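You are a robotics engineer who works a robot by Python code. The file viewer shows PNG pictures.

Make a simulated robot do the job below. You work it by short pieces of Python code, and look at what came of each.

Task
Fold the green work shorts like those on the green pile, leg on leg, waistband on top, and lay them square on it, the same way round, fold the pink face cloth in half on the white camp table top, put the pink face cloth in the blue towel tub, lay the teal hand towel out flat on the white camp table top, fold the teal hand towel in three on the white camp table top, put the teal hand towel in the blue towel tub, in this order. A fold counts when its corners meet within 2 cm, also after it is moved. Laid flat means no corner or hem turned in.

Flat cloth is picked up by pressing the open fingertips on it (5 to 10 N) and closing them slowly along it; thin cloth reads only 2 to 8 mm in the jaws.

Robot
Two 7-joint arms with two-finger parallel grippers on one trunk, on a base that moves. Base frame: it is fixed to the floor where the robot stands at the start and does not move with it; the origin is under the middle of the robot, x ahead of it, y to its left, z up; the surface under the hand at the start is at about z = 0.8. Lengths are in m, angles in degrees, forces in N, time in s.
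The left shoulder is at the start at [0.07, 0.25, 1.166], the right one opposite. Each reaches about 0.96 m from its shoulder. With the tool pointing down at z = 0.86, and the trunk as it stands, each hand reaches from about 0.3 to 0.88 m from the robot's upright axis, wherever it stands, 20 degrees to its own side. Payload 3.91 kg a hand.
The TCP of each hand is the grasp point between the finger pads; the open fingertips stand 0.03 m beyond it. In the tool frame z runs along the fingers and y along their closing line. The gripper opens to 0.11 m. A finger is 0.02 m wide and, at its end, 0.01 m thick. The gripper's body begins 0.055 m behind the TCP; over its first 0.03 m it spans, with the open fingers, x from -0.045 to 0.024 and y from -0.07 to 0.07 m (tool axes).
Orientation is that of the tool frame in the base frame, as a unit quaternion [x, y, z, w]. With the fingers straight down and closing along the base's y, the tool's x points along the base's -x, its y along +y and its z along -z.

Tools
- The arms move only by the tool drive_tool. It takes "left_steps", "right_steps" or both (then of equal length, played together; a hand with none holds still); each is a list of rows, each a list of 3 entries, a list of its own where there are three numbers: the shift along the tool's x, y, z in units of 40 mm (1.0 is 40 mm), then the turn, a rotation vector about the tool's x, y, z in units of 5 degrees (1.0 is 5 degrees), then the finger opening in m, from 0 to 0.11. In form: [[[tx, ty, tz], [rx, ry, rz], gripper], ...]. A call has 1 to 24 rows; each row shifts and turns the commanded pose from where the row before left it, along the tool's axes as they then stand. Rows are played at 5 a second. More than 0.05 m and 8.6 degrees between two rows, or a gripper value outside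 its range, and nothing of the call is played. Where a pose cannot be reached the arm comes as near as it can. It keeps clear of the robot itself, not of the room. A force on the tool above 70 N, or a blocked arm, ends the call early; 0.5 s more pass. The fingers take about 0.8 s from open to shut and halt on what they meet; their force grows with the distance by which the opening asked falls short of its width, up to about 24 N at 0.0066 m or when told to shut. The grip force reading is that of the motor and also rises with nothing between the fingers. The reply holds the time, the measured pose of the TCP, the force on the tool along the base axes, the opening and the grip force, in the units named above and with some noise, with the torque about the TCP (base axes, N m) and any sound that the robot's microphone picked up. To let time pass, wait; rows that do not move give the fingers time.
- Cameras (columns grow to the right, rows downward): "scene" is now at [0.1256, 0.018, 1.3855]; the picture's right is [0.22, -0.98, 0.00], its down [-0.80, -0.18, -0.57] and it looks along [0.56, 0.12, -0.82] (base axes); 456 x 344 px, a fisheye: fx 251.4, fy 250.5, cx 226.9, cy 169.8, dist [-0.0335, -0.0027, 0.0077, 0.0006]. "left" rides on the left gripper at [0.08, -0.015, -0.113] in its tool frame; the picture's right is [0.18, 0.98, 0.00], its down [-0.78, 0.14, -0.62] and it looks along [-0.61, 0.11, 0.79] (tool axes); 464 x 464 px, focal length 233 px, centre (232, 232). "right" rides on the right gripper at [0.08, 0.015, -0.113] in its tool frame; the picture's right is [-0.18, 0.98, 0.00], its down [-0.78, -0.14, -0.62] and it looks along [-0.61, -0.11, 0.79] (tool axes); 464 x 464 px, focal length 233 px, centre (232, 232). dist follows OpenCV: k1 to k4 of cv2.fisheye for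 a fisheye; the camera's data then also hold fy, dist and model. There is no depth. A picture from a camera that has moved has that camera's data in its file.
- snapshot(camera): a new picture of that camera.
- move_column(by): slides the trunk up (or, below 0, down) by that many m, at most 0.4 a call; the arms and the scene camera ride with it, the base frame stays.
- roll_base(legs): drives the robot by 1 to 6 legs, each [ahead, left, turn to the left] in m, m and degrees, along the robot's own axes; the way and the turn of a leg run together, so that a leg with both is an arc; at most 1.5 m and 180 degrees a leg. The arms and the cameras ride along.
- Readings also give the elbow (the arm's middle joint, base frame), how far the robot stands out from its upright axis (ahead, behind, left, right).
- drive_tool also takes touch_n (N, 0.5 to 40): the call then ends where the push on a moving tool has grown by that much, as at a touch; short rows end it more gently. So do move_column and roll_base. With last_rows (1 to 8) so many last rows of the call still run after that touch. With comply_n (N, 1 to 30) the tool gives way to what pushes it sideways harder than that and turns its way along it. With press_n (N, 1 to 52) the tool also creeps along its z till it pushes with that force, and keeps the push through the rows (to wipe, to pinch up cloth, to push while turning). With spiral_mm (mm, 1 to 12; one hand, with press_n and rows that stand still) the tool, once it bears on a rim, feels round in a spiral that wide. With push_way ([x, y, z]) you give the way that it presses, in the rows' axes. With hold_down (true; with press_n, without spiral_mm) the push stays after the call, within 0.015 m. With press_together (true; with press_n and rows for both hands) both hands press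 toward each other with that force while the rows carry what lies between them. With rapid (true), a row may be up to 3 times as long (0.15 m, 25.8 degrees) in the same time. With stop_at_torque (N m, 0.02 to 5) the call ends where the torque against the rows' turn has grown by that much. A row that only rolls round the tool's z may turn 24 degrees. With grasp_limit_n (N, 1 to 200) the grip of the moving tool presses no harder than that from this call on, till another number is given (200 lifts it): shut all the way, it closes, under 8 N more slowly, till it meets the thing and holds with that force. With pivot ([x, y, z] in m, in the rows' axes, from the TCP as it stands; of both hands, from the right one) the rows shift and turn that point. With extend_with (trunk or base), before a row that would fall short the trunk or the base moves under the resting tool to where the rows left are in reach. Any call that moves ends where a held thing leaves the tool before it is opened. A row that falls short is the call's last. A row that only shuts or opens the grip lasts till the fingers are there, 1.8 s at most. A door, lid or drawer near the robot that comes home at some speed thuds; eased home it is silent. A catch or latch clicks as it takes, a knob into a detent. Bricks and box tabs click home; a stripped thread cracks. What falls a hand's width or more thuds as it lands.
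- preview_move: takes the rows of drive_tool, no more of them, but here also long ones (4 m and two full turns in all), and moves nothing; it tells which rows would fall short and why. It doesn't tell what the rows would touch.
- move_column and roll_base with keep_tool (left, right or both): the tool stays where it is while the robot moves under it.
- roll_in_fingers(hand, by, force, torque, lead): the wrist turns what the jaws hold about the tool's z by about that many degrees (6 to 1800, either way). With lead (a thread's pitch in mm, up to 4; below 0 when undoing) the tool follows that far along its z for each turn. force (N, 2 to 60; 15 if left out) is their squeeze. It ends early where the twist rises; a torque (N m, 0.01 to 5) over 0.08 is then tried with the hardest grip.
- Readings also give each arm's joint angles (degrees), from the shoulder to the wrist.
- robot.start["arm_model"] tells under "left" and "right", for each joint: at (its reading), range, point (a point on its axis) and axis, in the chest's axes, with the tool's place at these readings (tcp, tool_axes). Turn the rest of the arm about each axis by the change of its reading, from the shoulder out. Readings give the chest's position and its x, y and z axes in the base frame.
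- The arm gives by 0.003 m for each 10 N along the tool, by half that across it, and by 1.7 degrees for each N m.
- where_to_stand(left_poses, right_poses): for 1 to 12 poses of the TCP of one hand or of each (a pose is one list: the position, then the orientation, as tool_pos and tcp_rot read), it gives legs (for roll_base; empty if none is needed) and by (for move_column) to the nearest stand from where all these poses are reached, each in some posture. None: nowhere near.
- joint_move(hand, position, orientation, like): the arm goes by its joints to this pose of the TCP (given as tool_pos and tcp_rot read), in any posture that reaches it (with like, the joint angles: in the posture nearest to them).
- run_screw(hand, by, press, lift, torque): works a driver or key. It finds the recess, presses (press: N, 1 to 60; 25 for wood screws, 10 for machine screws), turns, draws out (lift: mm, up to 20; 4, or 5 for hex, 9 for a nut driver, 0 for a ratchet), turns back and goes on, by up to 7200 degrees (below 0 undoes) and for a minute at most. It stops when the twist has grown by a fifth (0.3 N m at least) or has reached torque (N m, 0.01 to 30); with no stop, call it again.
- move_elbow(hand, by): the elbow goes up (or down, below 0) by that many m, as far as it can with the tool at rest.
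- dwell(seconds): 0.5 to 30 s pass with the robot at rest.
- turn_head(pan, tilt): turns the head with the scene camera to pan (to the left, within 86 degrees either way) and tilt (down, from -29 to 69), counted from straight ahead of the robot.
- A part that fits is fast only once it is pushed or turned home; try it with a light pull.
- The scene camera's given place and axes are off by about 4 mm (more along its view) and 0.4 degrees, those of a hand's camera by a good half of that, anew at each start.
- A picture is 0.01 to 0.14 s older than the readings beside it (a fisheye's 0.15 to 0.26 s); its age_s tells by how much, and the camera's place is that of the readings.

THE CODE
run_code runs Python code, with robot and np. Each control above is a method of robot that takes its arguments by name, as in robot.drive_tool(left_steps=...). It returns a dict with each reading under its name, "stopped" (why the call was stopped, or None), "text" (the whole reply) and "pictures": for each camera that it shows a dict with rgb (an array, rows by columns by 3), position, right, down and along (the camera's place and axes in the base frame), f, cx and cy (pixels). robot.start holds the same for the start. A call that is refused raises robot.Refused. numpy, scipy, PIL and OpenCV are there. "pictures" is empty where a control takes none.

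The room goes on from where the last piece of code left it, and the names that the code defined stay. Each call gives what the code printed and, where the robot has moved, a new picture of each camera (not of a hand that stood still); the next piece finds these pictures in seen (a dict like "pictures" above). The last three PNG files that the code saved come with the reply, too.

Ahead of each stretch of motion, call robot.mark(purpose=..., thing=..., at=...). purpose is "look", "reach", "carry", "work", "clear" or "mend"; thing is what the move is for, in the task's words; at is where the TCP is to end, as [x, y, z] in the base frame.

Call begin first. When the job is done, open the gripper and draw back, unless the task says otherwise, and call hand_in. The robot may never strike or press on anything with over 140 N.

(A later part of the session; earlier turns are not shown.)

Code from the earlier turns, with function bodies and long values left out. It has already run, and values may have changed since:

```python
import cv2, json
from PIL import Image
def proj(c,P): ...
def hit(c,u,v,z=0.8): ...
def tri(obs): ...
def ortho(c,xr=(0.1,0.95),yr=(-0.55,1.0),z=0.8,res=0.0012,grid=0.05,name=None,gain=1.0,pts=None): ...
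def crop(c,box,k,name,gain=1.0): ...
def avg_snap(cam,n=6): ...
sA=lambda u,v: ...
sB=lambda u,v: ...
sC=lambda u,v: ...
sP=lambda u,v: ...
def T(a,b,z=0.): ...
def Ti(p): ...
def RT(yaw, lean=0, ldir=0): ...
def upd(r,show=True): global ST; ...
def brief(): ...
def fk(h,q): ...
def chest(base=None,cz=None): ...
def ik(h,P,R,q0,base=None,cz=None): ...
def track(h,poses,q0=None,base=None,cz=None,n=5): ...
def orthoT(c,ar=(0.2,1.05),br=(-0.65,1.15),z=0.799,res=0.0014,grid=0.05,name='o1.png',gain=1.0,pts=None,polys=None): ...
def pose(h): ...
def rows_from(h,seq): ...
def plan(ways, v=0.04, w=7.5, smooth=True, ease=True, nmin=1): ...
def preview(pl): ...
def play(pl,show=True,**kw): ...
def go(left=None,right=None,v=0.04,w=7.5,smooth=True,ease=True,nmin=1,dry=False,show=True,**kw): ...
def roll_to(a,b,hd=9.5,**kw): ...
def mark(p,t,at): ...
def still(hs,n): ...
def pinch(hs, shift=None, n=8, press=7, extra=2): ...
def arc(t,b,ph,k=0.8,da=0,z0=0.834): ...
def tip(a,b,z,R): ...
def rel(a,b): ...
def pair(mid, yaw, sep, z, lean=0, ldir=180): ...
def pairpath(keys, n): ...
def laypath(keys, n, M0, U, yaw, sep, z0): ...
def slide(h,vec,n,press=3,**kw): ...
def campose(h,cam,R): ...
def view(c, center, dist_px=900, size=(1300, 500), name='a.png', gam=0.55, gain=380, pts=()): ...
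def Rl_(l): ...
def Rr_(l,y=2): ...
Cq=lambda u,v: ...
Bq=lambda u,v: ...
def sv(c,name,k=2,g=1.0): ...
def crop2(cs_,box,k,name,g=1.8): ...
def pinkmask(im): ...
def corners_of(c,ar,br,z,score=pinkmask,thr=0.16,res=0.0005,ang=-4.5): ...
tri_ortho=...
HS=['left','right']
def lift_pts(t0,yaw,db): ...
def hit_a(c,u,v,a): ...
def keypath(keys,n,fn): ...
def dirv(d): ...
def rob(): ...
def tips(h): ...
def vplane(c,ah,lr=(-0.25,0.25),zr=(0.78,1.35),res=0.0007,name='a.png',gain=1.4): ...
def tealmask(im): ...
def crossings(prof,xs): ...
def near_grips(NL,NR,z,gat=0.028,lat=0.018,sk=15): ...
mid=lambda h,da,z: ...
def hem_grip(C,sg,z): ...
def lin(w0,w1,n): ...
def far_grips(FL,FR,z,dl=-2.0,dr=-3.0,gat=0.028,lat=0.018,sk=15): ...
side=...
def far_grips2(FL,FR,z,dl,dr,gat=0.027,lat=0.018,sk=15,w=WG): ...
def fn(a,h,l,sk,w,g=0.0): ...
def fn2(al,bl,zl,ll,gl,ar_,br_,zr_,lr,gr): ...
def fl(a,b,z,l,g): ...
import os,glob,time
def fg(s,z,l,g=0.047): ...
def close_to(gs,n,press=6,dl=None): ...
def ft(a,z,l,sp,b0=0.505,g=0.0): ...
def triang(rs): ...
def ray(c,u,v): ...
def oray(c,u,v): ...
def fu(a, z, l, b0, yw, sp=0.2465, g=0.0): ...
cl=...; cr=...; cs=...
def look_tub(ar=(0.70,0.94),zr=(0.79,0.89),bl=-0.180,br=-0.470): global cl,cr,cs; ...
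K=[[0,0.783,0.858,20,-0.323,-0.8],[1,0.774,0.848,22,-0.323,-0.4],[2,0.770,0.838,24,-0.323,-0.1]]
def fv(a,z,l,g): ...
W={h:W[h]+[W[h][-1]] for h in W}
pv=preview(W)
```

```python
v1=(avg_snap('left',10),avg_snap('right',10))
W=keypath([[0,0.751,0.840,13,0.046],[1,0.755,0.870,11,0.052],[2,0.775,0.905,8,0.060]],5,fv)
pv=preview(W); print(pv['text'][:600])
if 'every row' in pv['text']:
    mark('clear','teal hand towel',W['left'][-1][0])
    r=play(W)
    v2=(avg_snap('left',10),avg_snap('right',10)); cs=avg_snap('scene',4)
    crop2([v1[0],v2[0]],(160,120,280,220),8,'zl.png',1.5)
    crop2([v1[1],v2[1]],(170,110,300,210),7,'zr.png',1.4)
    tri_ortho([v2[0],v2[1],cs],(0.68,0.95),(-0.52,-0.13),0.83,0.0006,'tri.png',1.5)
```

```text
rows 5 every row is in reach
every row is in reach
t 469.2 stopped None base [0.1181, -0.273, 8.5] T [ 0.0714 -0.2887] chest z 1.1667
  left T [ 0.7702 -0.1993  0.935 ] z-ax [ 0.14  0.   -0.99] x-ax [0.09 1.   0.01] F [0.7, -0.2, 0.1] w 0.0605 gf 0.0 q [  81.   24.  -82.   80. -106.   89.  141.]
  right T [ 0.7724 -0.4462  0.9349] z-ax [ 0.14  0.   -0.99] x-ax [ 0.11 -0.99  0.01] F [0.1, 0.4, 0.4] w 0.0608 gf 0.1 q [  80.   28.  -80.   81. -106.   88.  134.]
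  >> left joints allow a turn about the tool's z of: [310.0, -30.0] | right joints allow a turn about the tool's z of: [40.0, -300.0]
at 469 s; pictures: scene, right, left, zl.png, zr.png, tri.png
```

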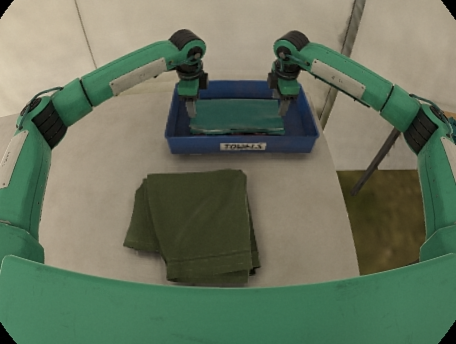

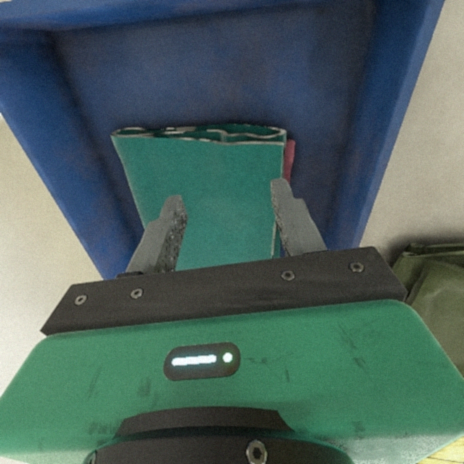

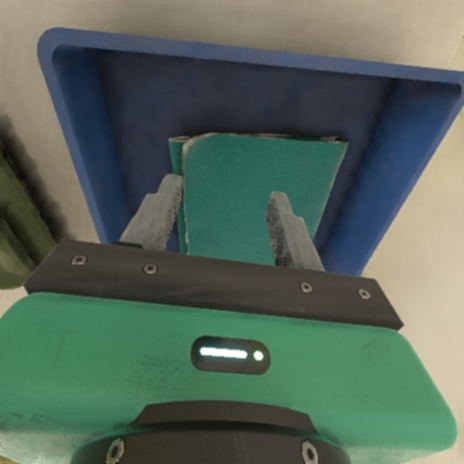

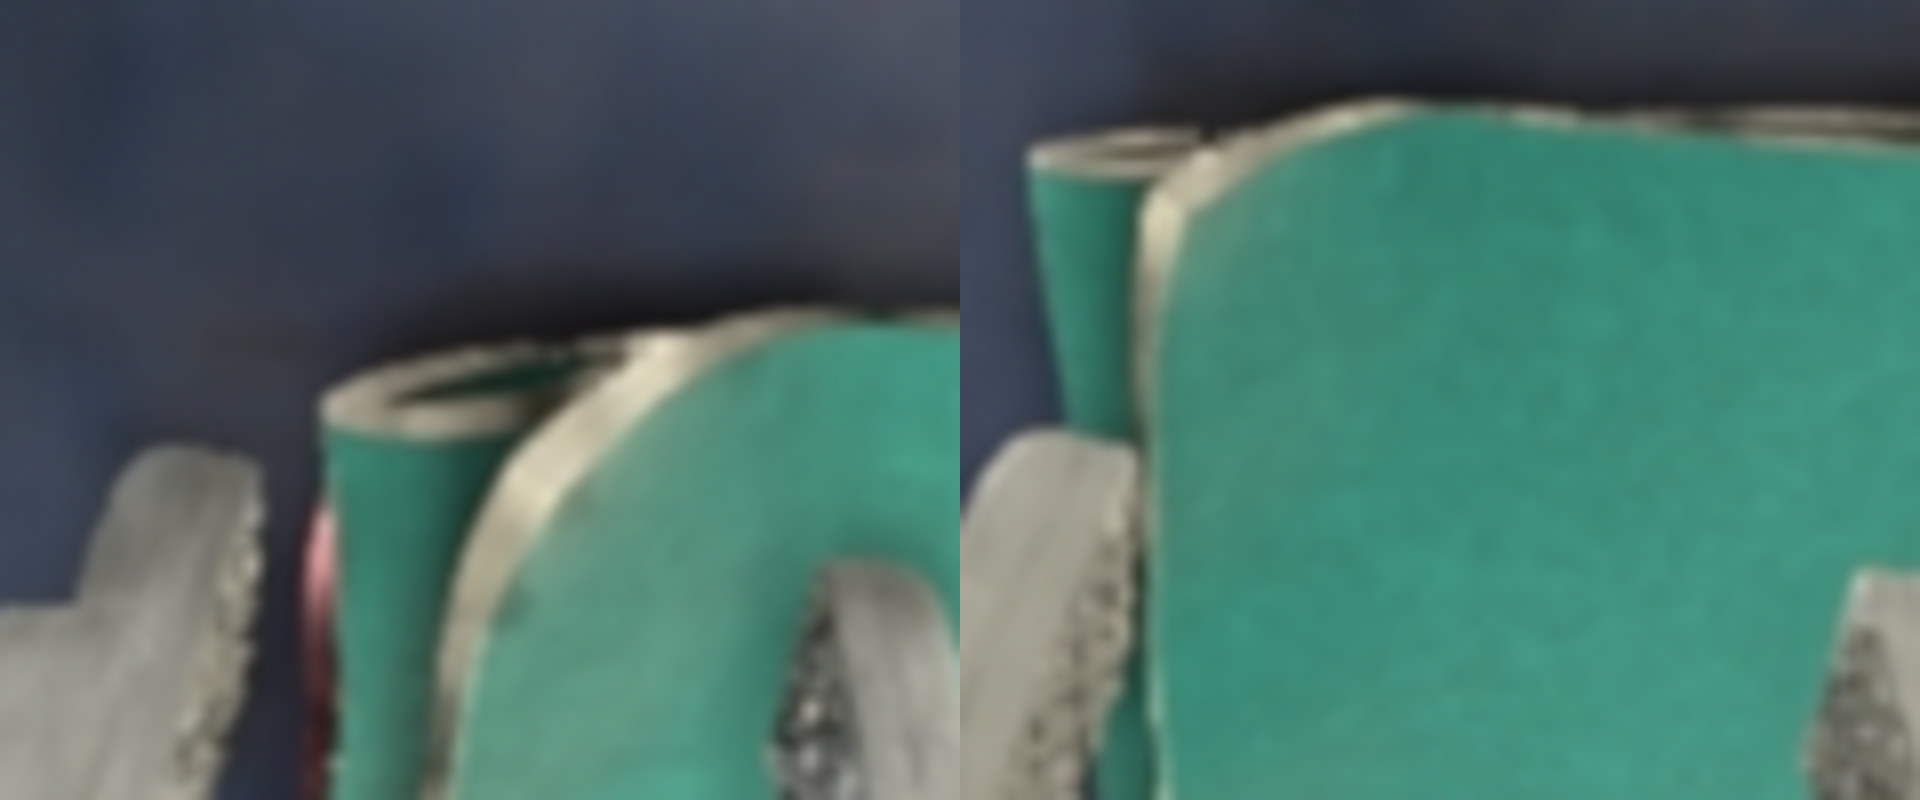

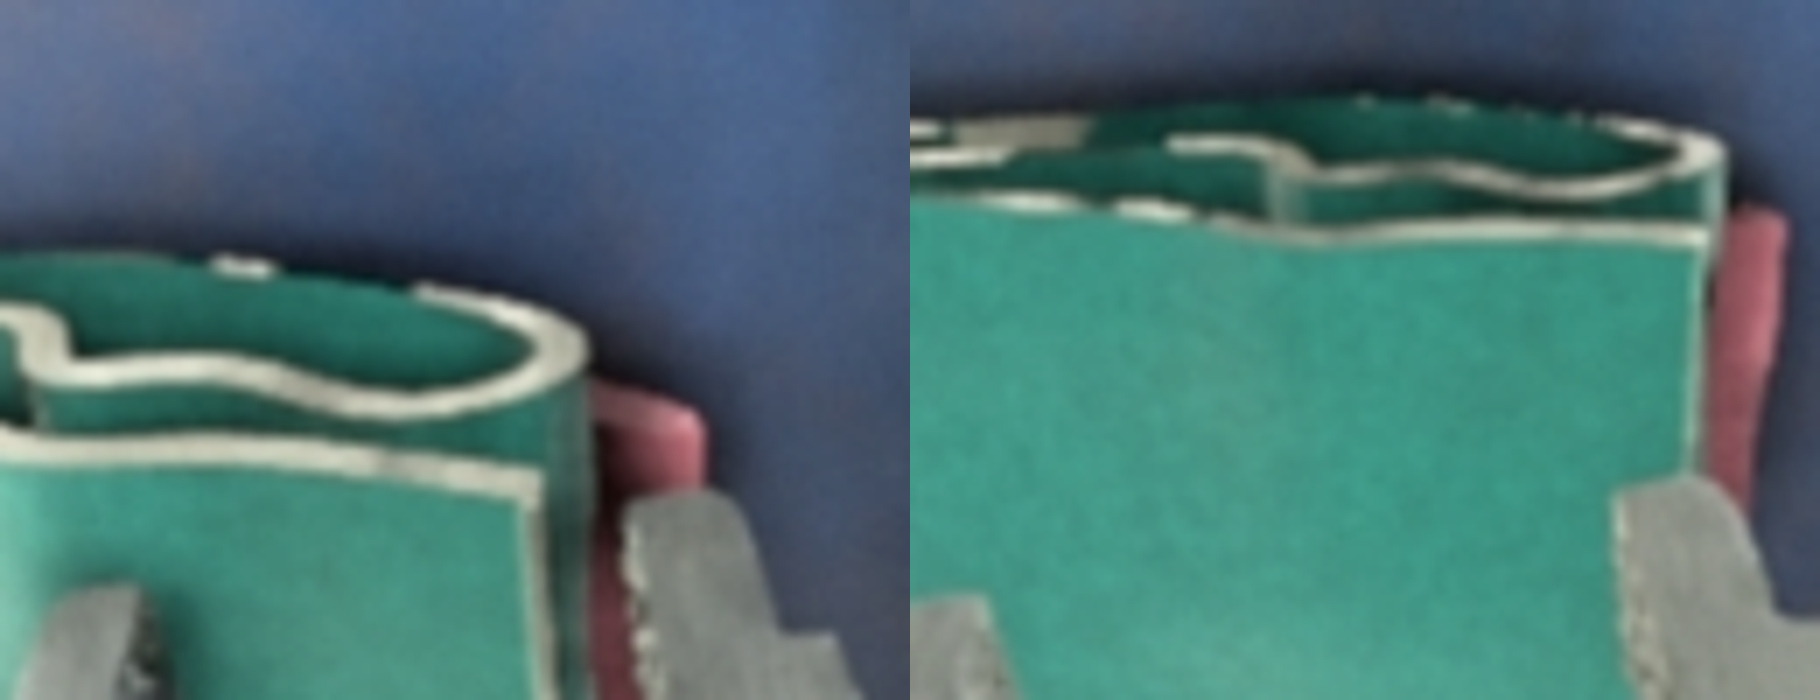

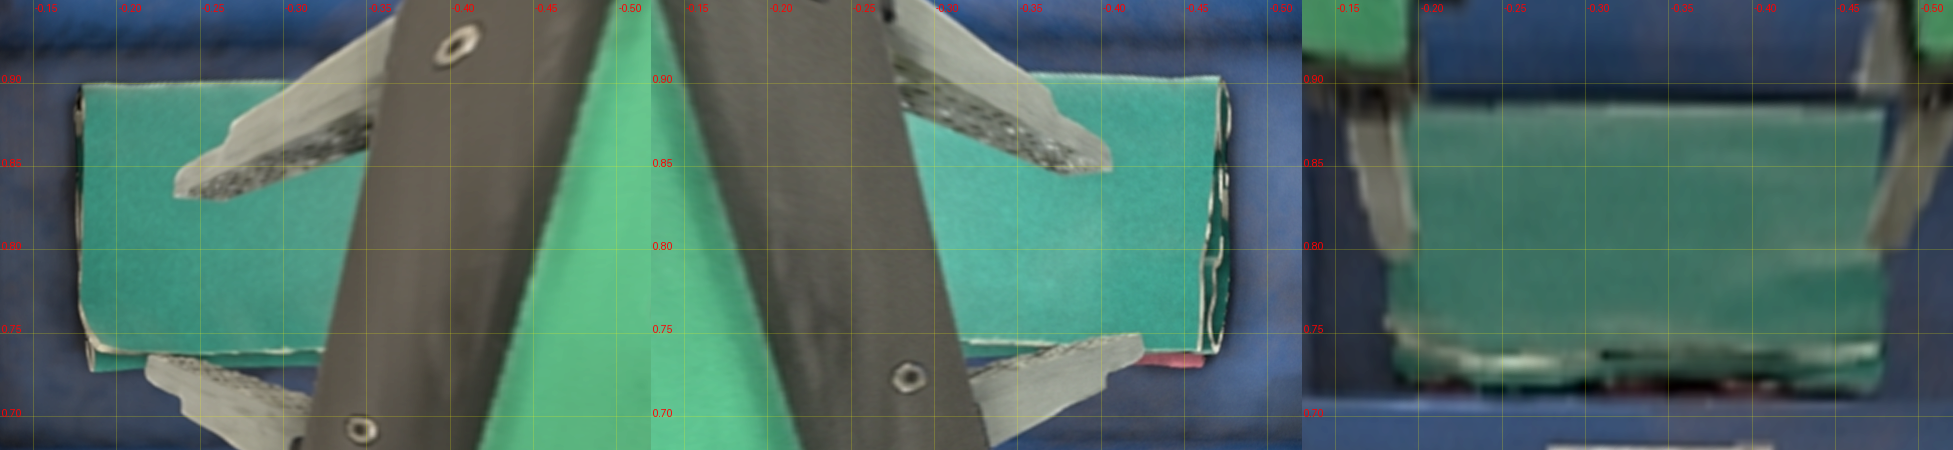

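```python
def tr2(i,p1,p2): return triang([oray(v1[i],p1[0]-.5,p1[1]-.5),oray(v2[i],p2[0]-.5,p2[1]-.5)])
Lc=tr2(0,(225.6,180.6),(185.6,145.6)); La=tr2(0,(203.1,171.25),(170,139.6))
Rc=tr2(1,(246,179.6),(282.6,144.3)); Ra=tr2(1,(250.7,160),(283.6,132.6))
for n,x in zip(('Lc','La','Rc','Ra'),(Lc,La,Rc,Ra)): print(n,x)
print(Lc[0]-La[0],np.linalg.norm(Lc[0]-La[0]),Rc[0]-Ra[0],np.linalg.norm(Rc[0]-Ra[0]))
crop2([v1[0]],(330,130,430,200),9,'zl1.png',1.9); crop2([v2[0]],(280,110,380,180),9,'zl2.png',1.9)
Image.fromarray(np.hstack([np.array(Image.open('zl1.png')),np.array(Image.open('zl2.png'))])).save('zl.png')
crop2([v1[1]],(40,120,150,190),8,'zl1.png',1.6); crop2([v2[1]],(90,100,200,170),8,'zl2.png',1.6)
Image.fromarray(np.hstack([np.array(Image.open('zl1.png')),np.array(Image.open('zl2.png'))])).save('zr.png')
os.remove('zl1.png'); os.remove('zl2.png')
```

```text
Lc (array([ 0.7421, -0.1842,  0.8455]), [0.0, 0.0])
La (array([ 0.729 , -0.1828,  0.8351]), [0.0004, 0.0004])
Rc (array([ 0.7414, -0.4624,  0.8434]), [0.0, 0.0])
Ra (array([ 0.7407, -0.4681,  0.8275]), [0.0008, 0.0008])
[ 0.013  -0.0014  0.0105] 0.01676847455395859 [0.0007 0.0057 0.016 ] 0.016946615605599954
at 469 s; pictures: zl.png, zr.png
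```

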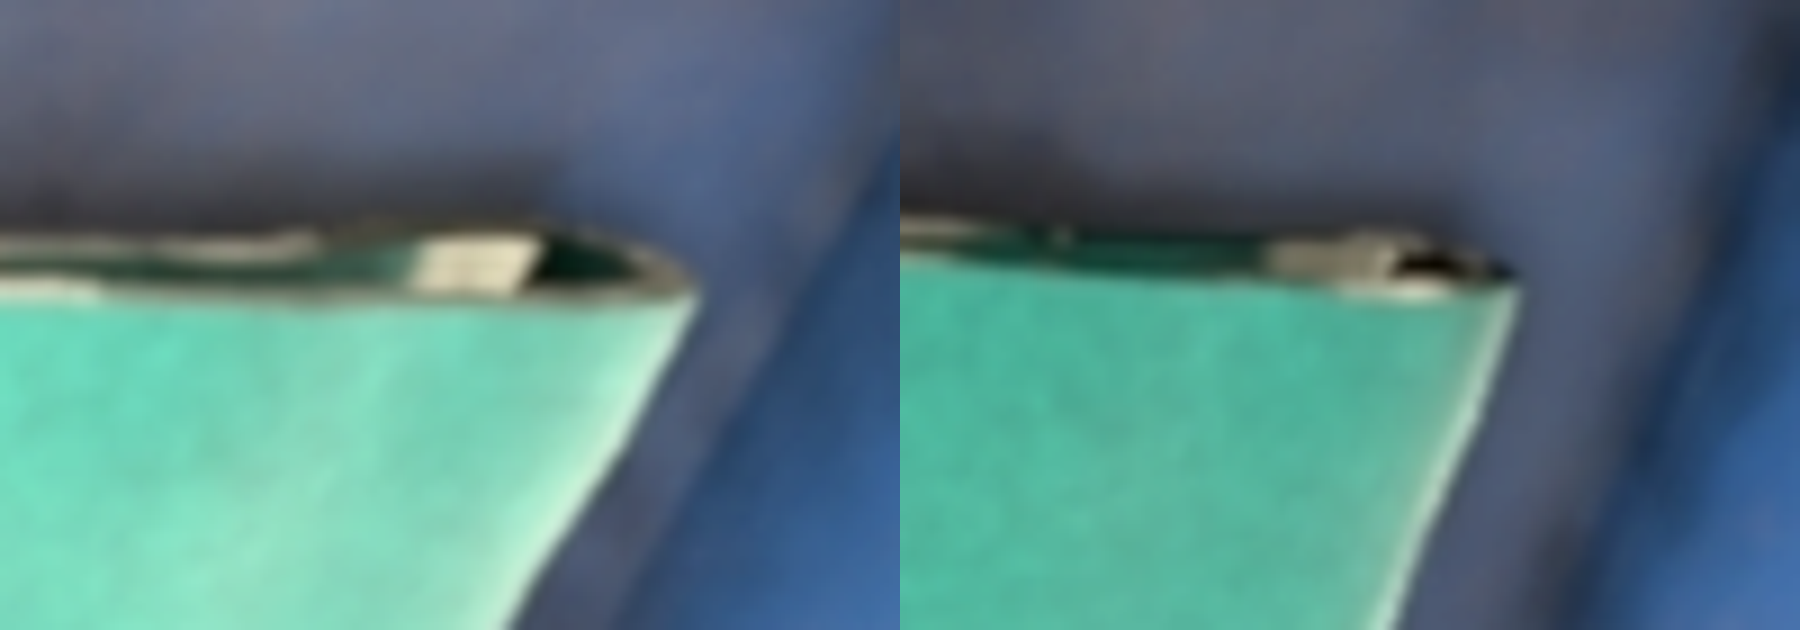

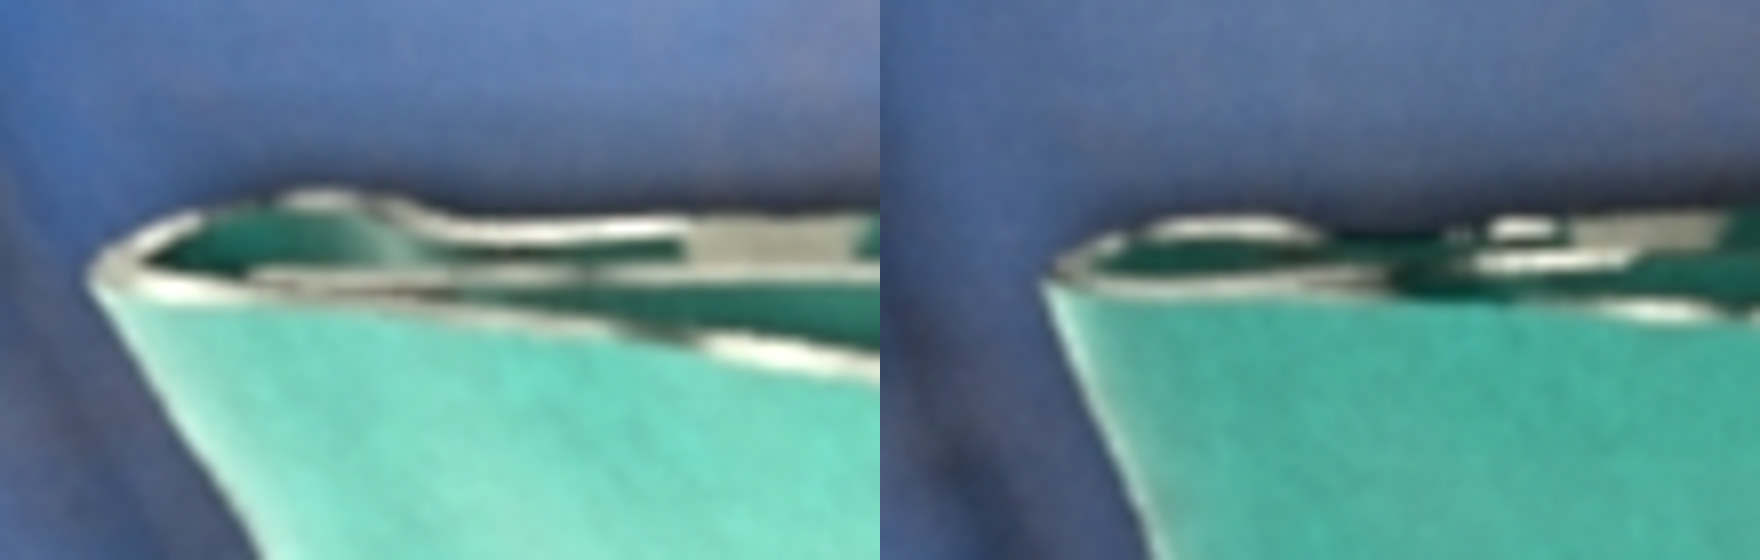

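```python
v2=(avg_snap('left',24),avg_snap('right',24))
def unsharp(c,s=1.0,k=1.2):
    d=dict(c); im=np.asarray(c['rgb'],np.float32); d['rgb']=np.clip(im+k*(im-cv2.GaussianBlur(im,(0,0),s)),0,255); return d
u1,u2=unsharp(v1[1]),unsharp(v2[1])
def cr_(c,box,k,g=1.5):
    im=np.clip(np.asarray(c['rgb'],np.float32)[box[1]:box[3],box[0]:box[2]]*g,0,255).astype(np.uint8); return cv2.resize(im,None,fx=k,fy=k,interpolation=cv2.INTER_CUBIC)
Image.fromarray(np.vstack([cr_(u1,(45,138,145,172),16),cr_(u2,(100,118,200,148),16)])).save('zr.png')
# epipolar trace of the v1 hem end and apex in v2
for name,p in (('hem',(71,154.6)),('apex',(53.5,154.2))):
    for z in (0.812,0.816,0.82,0.824,0.828):
        P=hit(v1[1],p[0]-.5,p[1]-.5,z); q=proj(v2[1],P)+.5
        print(name,z,Ti(P).round(4),((q-[100,118])*16+[0,34*16]).round())
```

```text
hem 0.812 [ 0.905 -0.465  0.812] [347. 843.]
hem 0.816 [ 0.9004 -0.4665  0.816 ] [373. 834.]
hem 0.82 [ 0.8957 -0.468   0.82  ] [401. 825.]
hem 0.824 [ 0.891  -0.4696  0.824 ] [430. 816.]
hem 0.828 [ 0.8864 -0.4711  0.828 ] [459. 806.]
apex 0.812 [ 0.9244 -0.4651  0.812 ] [ 76. 851.]
apex 0.816 [ 0.9193 -0.4667  0.816 ] [104. 842.]
apex 0.82 [ 0.9142 -0.4682  0.82  ] [133. 833.]
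apex 0.824 [ 0.909  -0.4697  0.824 ] [162. 824.]
apex 0.828 [ 0.9039 -0.4713  0.828 ] [193. 814.]
at 469 s; pictures: zr.png
```

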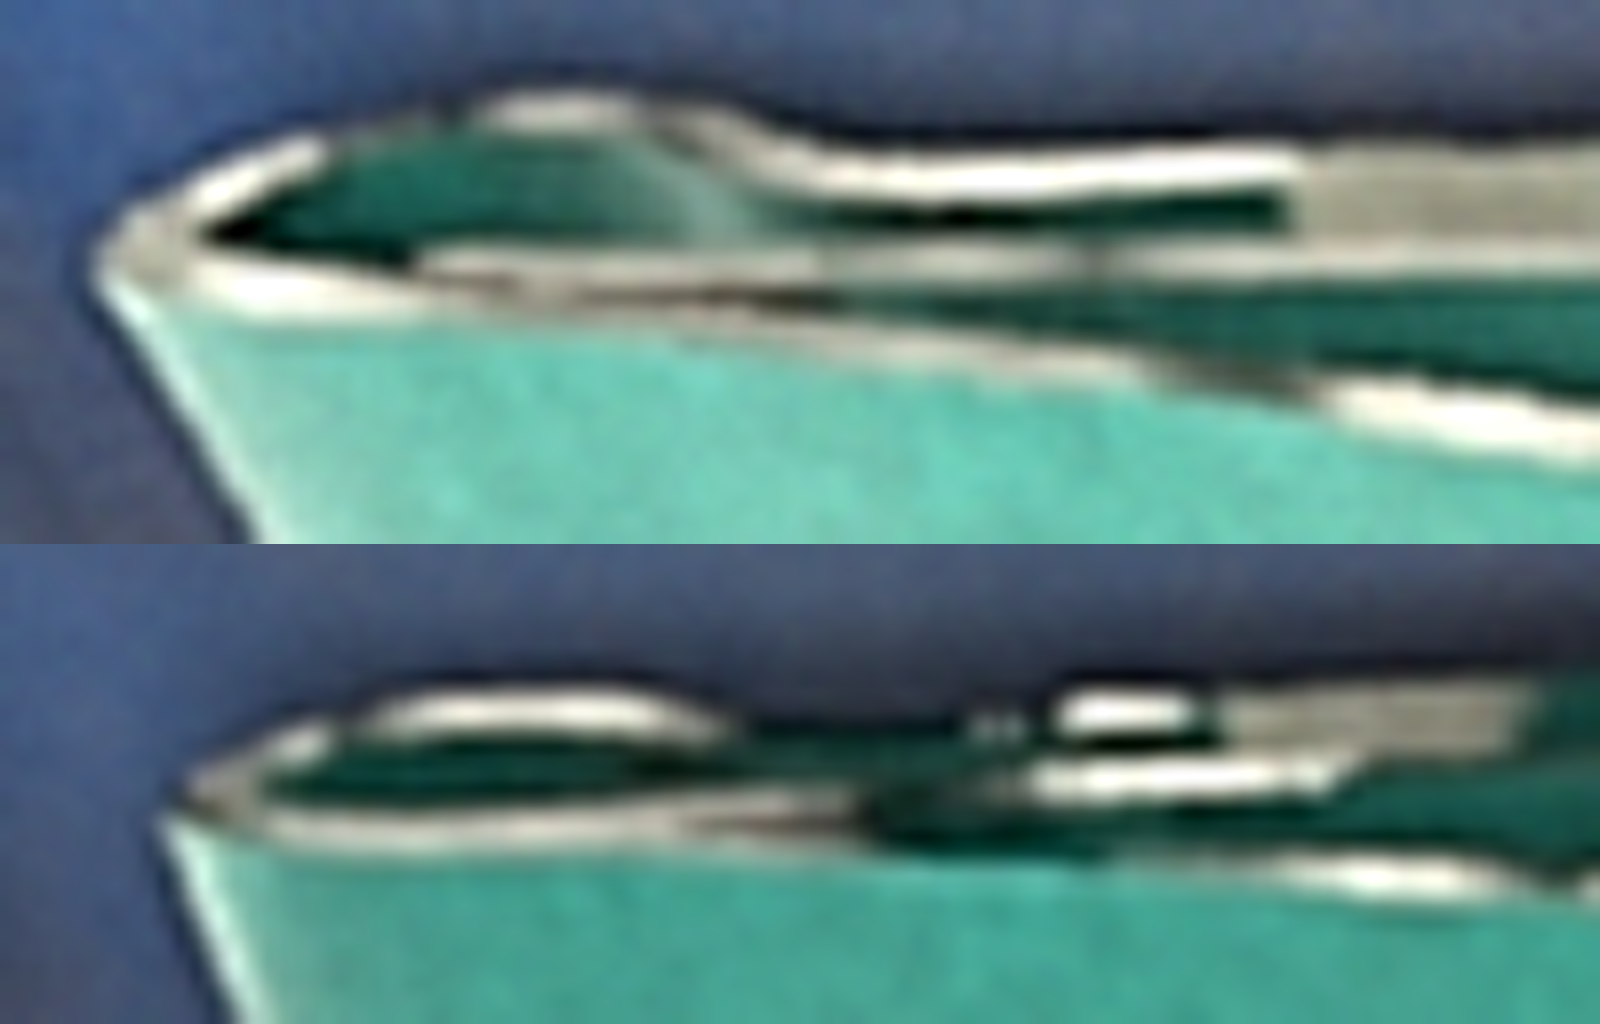

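```python
Lh=tr2(0,(390.6,156.4),(335.6,136.7)); Lf=tr2(0,(405.6,161),(346.7,140.2)); print(Lh,Lf,Lh[0]-Lf[0])
R=RT(-268,24,68)
w=[(tip(0.835,-0.492,0.892,R),R,0.06)]
pv=go(right=w,v=0.025,w=6,dry=True); print(pv['text'][:300])
if 'every row' in pv['text']:
    mark('look','teal hand towel',w[-1][0])
    r=go(right=w,v=0.025,w=6)
    v3=avg_snap('right',16); print(Ti(v3['position']))
    Image.fromarray(side(unsharp(v3),-0.469,ar=(0.71,0.94),zr=(0.79,0.87),res=0.00014,gain=1.5)).save('side.png')
    Image.fromarray(cr_(unsharp(v3),(130,110,370,210),7)).save('zr.png')
```

```text
(array([ 0.8922, -0.1784,  0.8162]), [0.0002, 0.0002]) (array([ 0.8997, -0.1788,  0.8253]), [0.0002, 0.0002]) [-0.0075  0.0004 -0.0091]
rows 5 every row is in reach
every row is in reach
t 470.8 stopped None base [0.1181, -0.273, 8.5] T [ 0.0714 -0.2887] chest z 1.1667
  left T [ 0.77   -0.1996  0.9349] z-ax [ 0.14  0.   -0.99] x-ax [0.09 1.   0.01] F [0.7, -0.4, 0.2] w 0.0605 gf 0.1 q [  81.   24.  -82.   80. -106.   89.  141.]
  right T [ 0.83   -0.5035  0.919 ] z-ax [ 0.15  0.37 -0.91] x-ax [ 0.06 -0.93 -0.37] F [-0.3, 0.4, 0.3] w 0.0608 gf 0.1 q [ 73.  33. -70.  67. -93.  75. 117.]
  >> right joints allow a turn about the tool's z of: [50.0, -280.0]
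[ 0.8028 -0.6201  0.9906]
at 471 s; pictures: scene, right, side.png, zr.png
```

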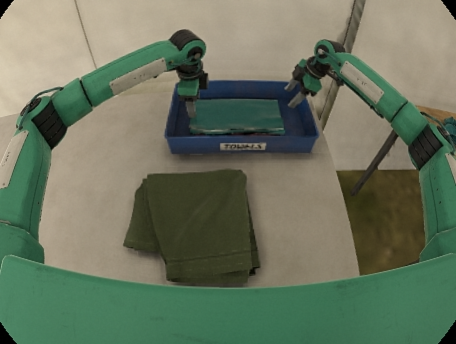

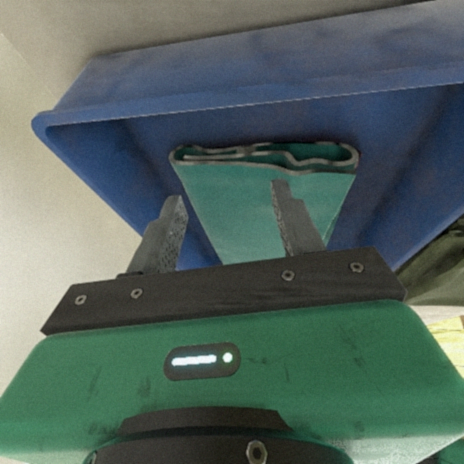

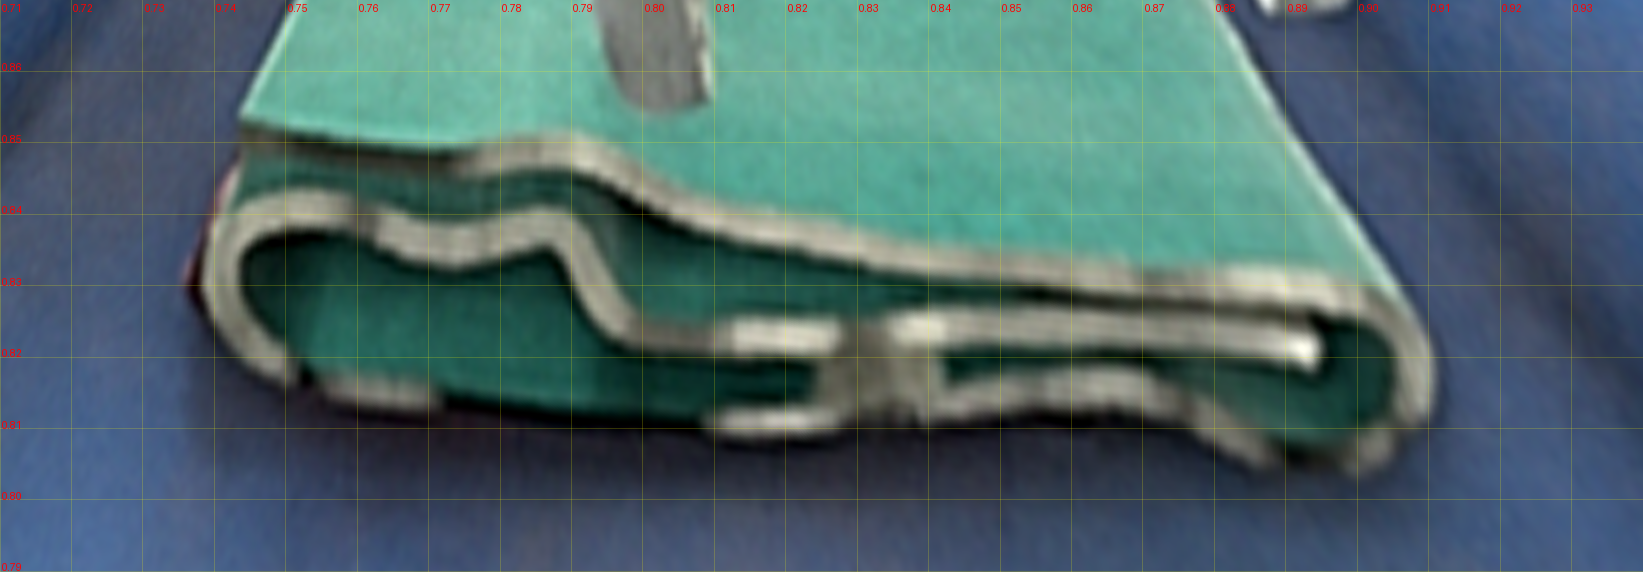

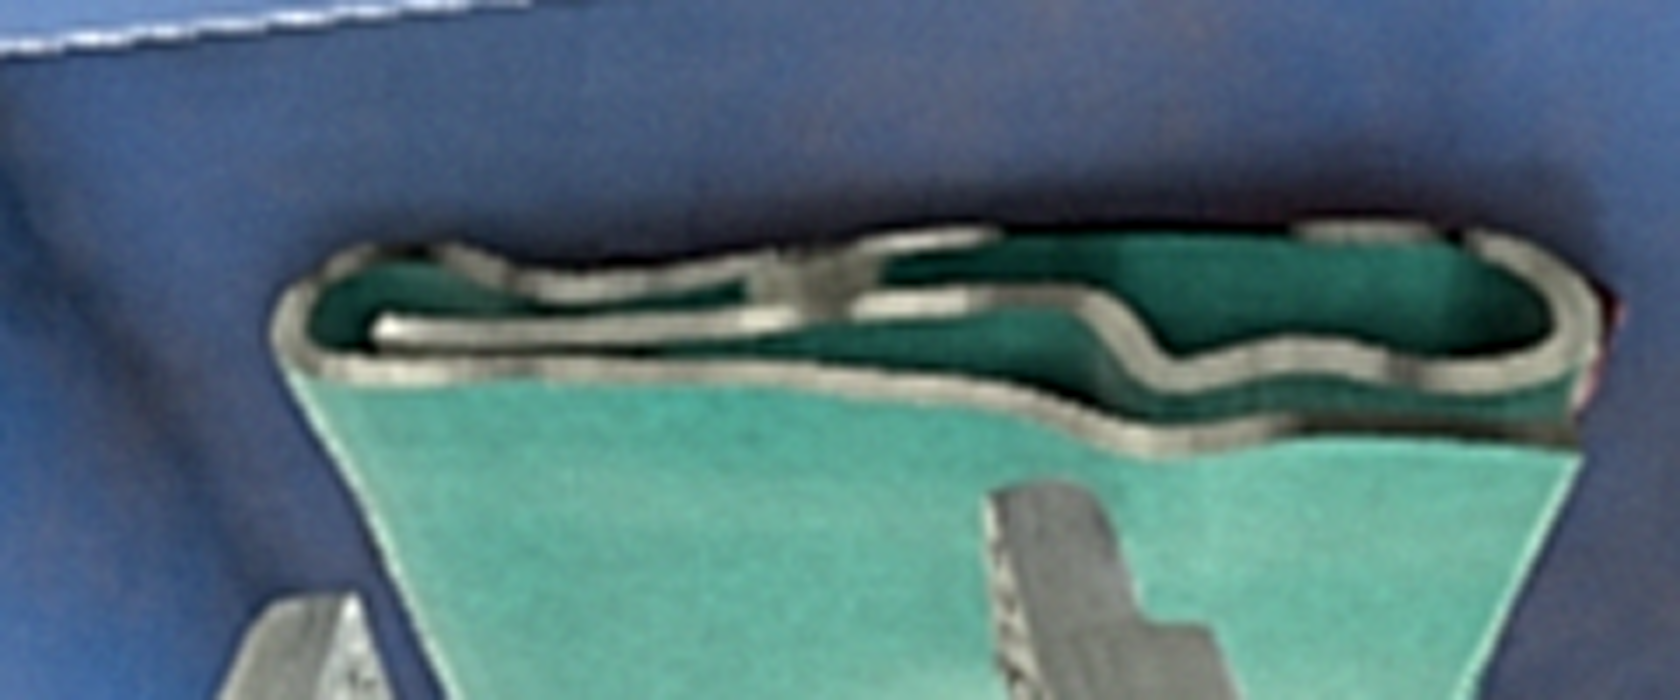

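```python
from scipy.interpolate import splprep,splev
def curve(pts,o,k,n=400):
    p=np.array(pts,float)/k+np.array(o)-0.5; tck,u=splprep(p.T,s=0,k=2); return np.array(splev(np.linspace(0,1,n),tck)).T
c1=curve([(50,360),(100,370),(230,365),(300,385),(380,405),(450,400),(520,385),(560,355),(555,330),(510,308),(430,292),(245,266)],(170,110),7)
c3=curve([(1170,375),(1300,352),(1400,368),(1470,375),(1540,360),(1578,325),(1560,280),(1520,255),(1470,238),(1370,230)],(130,110),7,19)
print('corner 1-3',triang([oray(v1[1],245.5,179.1),oray(v3,354.9,173.4)]))
print('corner 2-3',triang([oray(v2[1],282.1,143.8),oray(v3,354.9,173.4)]))
for q in c3:
    bs=np.arange(-0.485,-0.455,0.0003); o,d=oray(v3,*q); ot=Ti(o); dt=Ti(o+d)-ot
    Ps=np.array([o+d*(b-ot[1])/dt[1] for b in bs]); uv=proj(v1[1],Ps); D=np.linalg.norm(uv[:,None]-c1[None],axis=2).min(1)
    mins=[i for i in range(1,len(D)-1) if D[i]<D[i-1] and D[i]<=D[i+1] and D[i]<2]
    print([tuple(Ti(Ps[i]).round(4)) for i in mins].__repr__().replace('np.float64',''))
```

```text
corner 1-3 (array([ 0.7411, -0.4636,  0.8469]), [0.0006, 0.0006])
corner 2-3 (array([ 0.7416, -0.4638,  0.8477]), [0.0001, 0.0001])
[((0.788), (-0.4721), (0.8412))]
[((0.7834), (-0.47), (0.8373))]
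[((0.779), (-0.47), (0.8364))]
[((0.7748), (-0.4706), (0.8368))]
[((0.7707), (-0.4709), (0.8377))]
[((0.7665), (-0.4703), (0.8385))]
[((0.7621), (-0.4688), (0.8384))]
[((0.7578), (-0.4679), (0.8388))]
[((0.7539), (-0.4685), (0.8401))]
[((0.75), (-0.4691), (0.8405))]
[((0.7459), (-0.4691), (0.8389))]
[((0.747), (-0.4817), (0.8483)), ((0.7421), (-0.4697), (0.836))]
[((0.7441), (-0.4769), (0.8382)), ((0.741), (-0.4694), (0.8302))]
[((0.7442), (-0.4727), (0.8283)), ((0.7423), (-0.4679), (0.8231))]
[((0.7469), (-0.4712), (0.8234)), ((0.7439), (-0.4634), (0.8146))]
[((0.7503), (-0.4706), (0.8201)), ((0.7461), (-0.4586), (0.8064))]
[((0.7543), (-0.4706), (0.8182))]
[((0.7586), (-0.4709), (0.8175))]
[((0.7634), (-0.4721), (0.8185))]
at 471 s; pictures: none, as the robot has not moved
```

```python
im=np.asarray(v3['rgb'],np.float32)[125:185,155:375]/255
Image.fromarray(cv2.resize((np.clip(im*2.2,0,1)**0.6*255).astype(np.uint8),None,fx=7,fy=7,interpolation=cv2.INTER_CUBIC)).save('under.png')
Rl=RT(-97,6,0); Rr=RT(-262,6,0); Rm=RT(-266,15,50)
wl=[(tip(0.73,-0.17,0.975,Rl),Rl,0.06),(tip(0.56,-0.08,1.04,Rl),Rl,0.06)]
wr=[(tip(0.77,-0.485,0.97,Rm),Rm,0.06),(tip(0.56,-0.44,1.04,Rr),Rr,0.06)]
pv=go(left=wl,right=wr,dry=True); print(pv['text'][:300])
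if 'every row' in pv['text']:
    mark('clear','teal hand towel',wr[-1][0])
    r=go(left=wl,right=wr)
    cs=avg_snap('scene',6); cl=avg_snap('left',6); cr=avg_snap('right',6)
    crop2([cl,cr],(0,0,464,464),2,'both.png',1.3)
    tri_ortho([cl,cr,cs],(0.26,0.68),(-0.42,0.04),0.875,0.0008,'tri.png',1.7)
```

```text
rows 10 every row is in reach
every row is in reach
t 473.8 stopped None base [0.1181, -0.273, 8.5] T [ 0.0714 -0.2887] chest z 1.1659
  left T [ 0.5565 -0.079   1.0693] z-ax [ 0.11 -0.01 -0.99] x-ax [0.12 0.99 0.01] F [0.8, 0.0, 0.0] w 0.0605 gf 0.1 q [ 88.  52. -72. 124. -88. 102. 156.]
  right T [ 0.5567 -0.4402  1.0706] z-ax [ 0.1   0.   -0.99] x-ax [ 0.14 -0.99  0.01] F [0.3, 0.0, 0.4] w 0.0608 gf 0.0 q [ 92.  41. -77. 120. -87. 100. 160.]
  >> left joints allow a turn about the tool's z of: [320.0, -10.0] | right joints allow a turn about the tool's z of: [10.0, -330.0]
at 474 s; pictures: scene, right, left, under.png, both.png, tri.png
```

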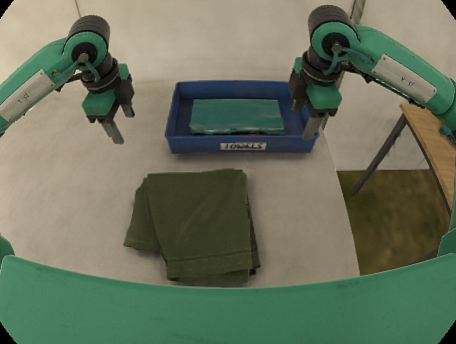

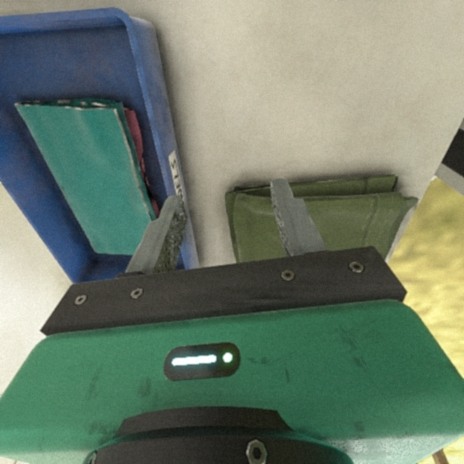

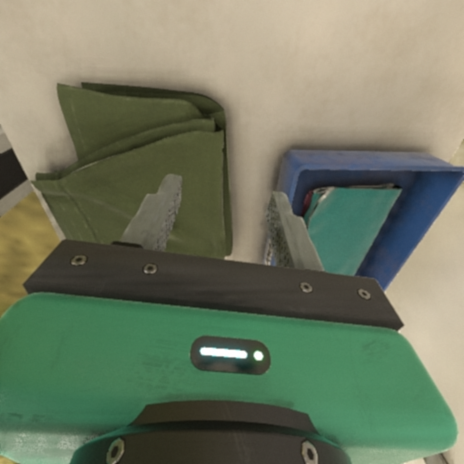

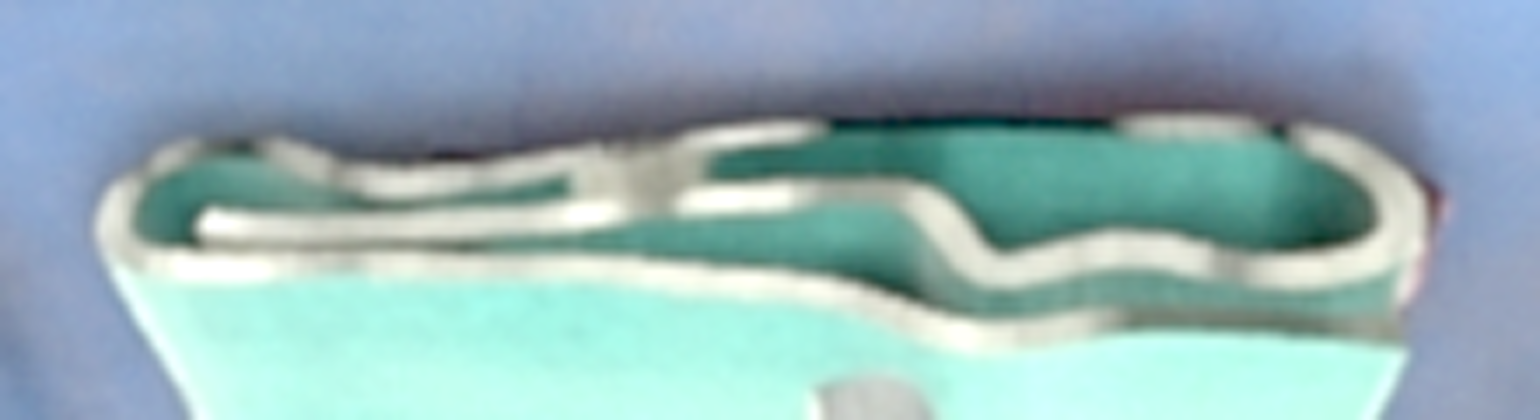

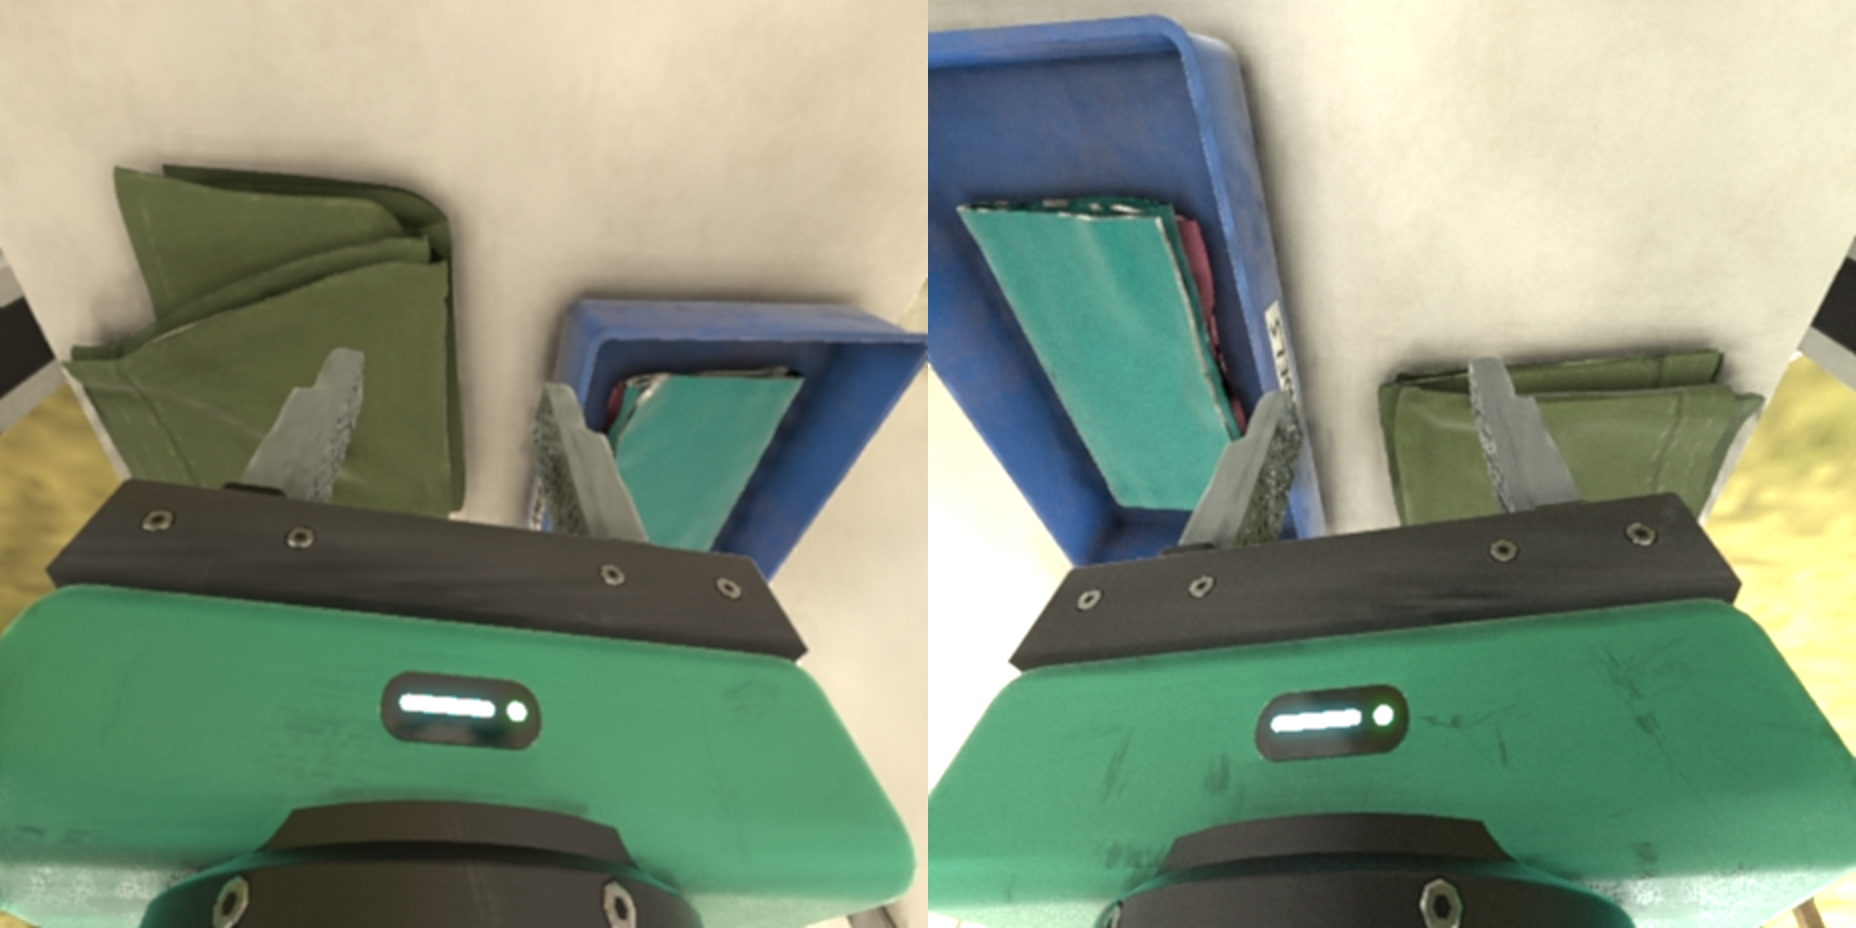

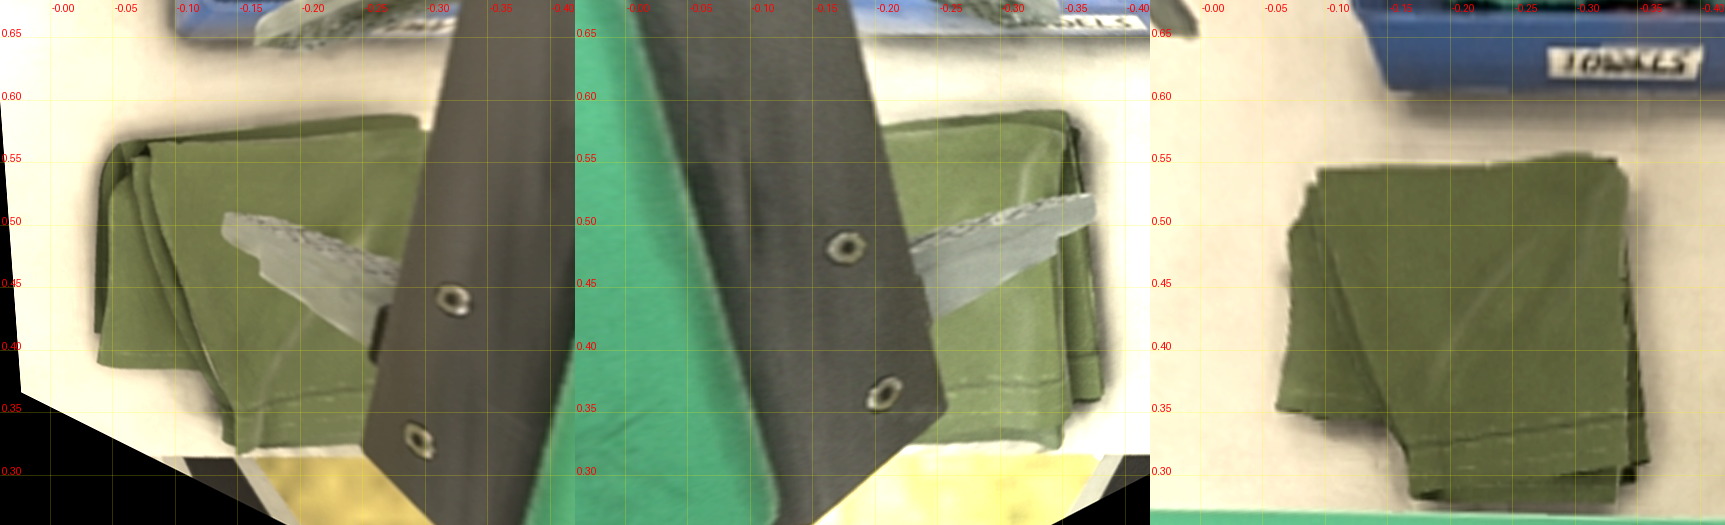

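Request:
hand_in()

```text
Handed in.
```

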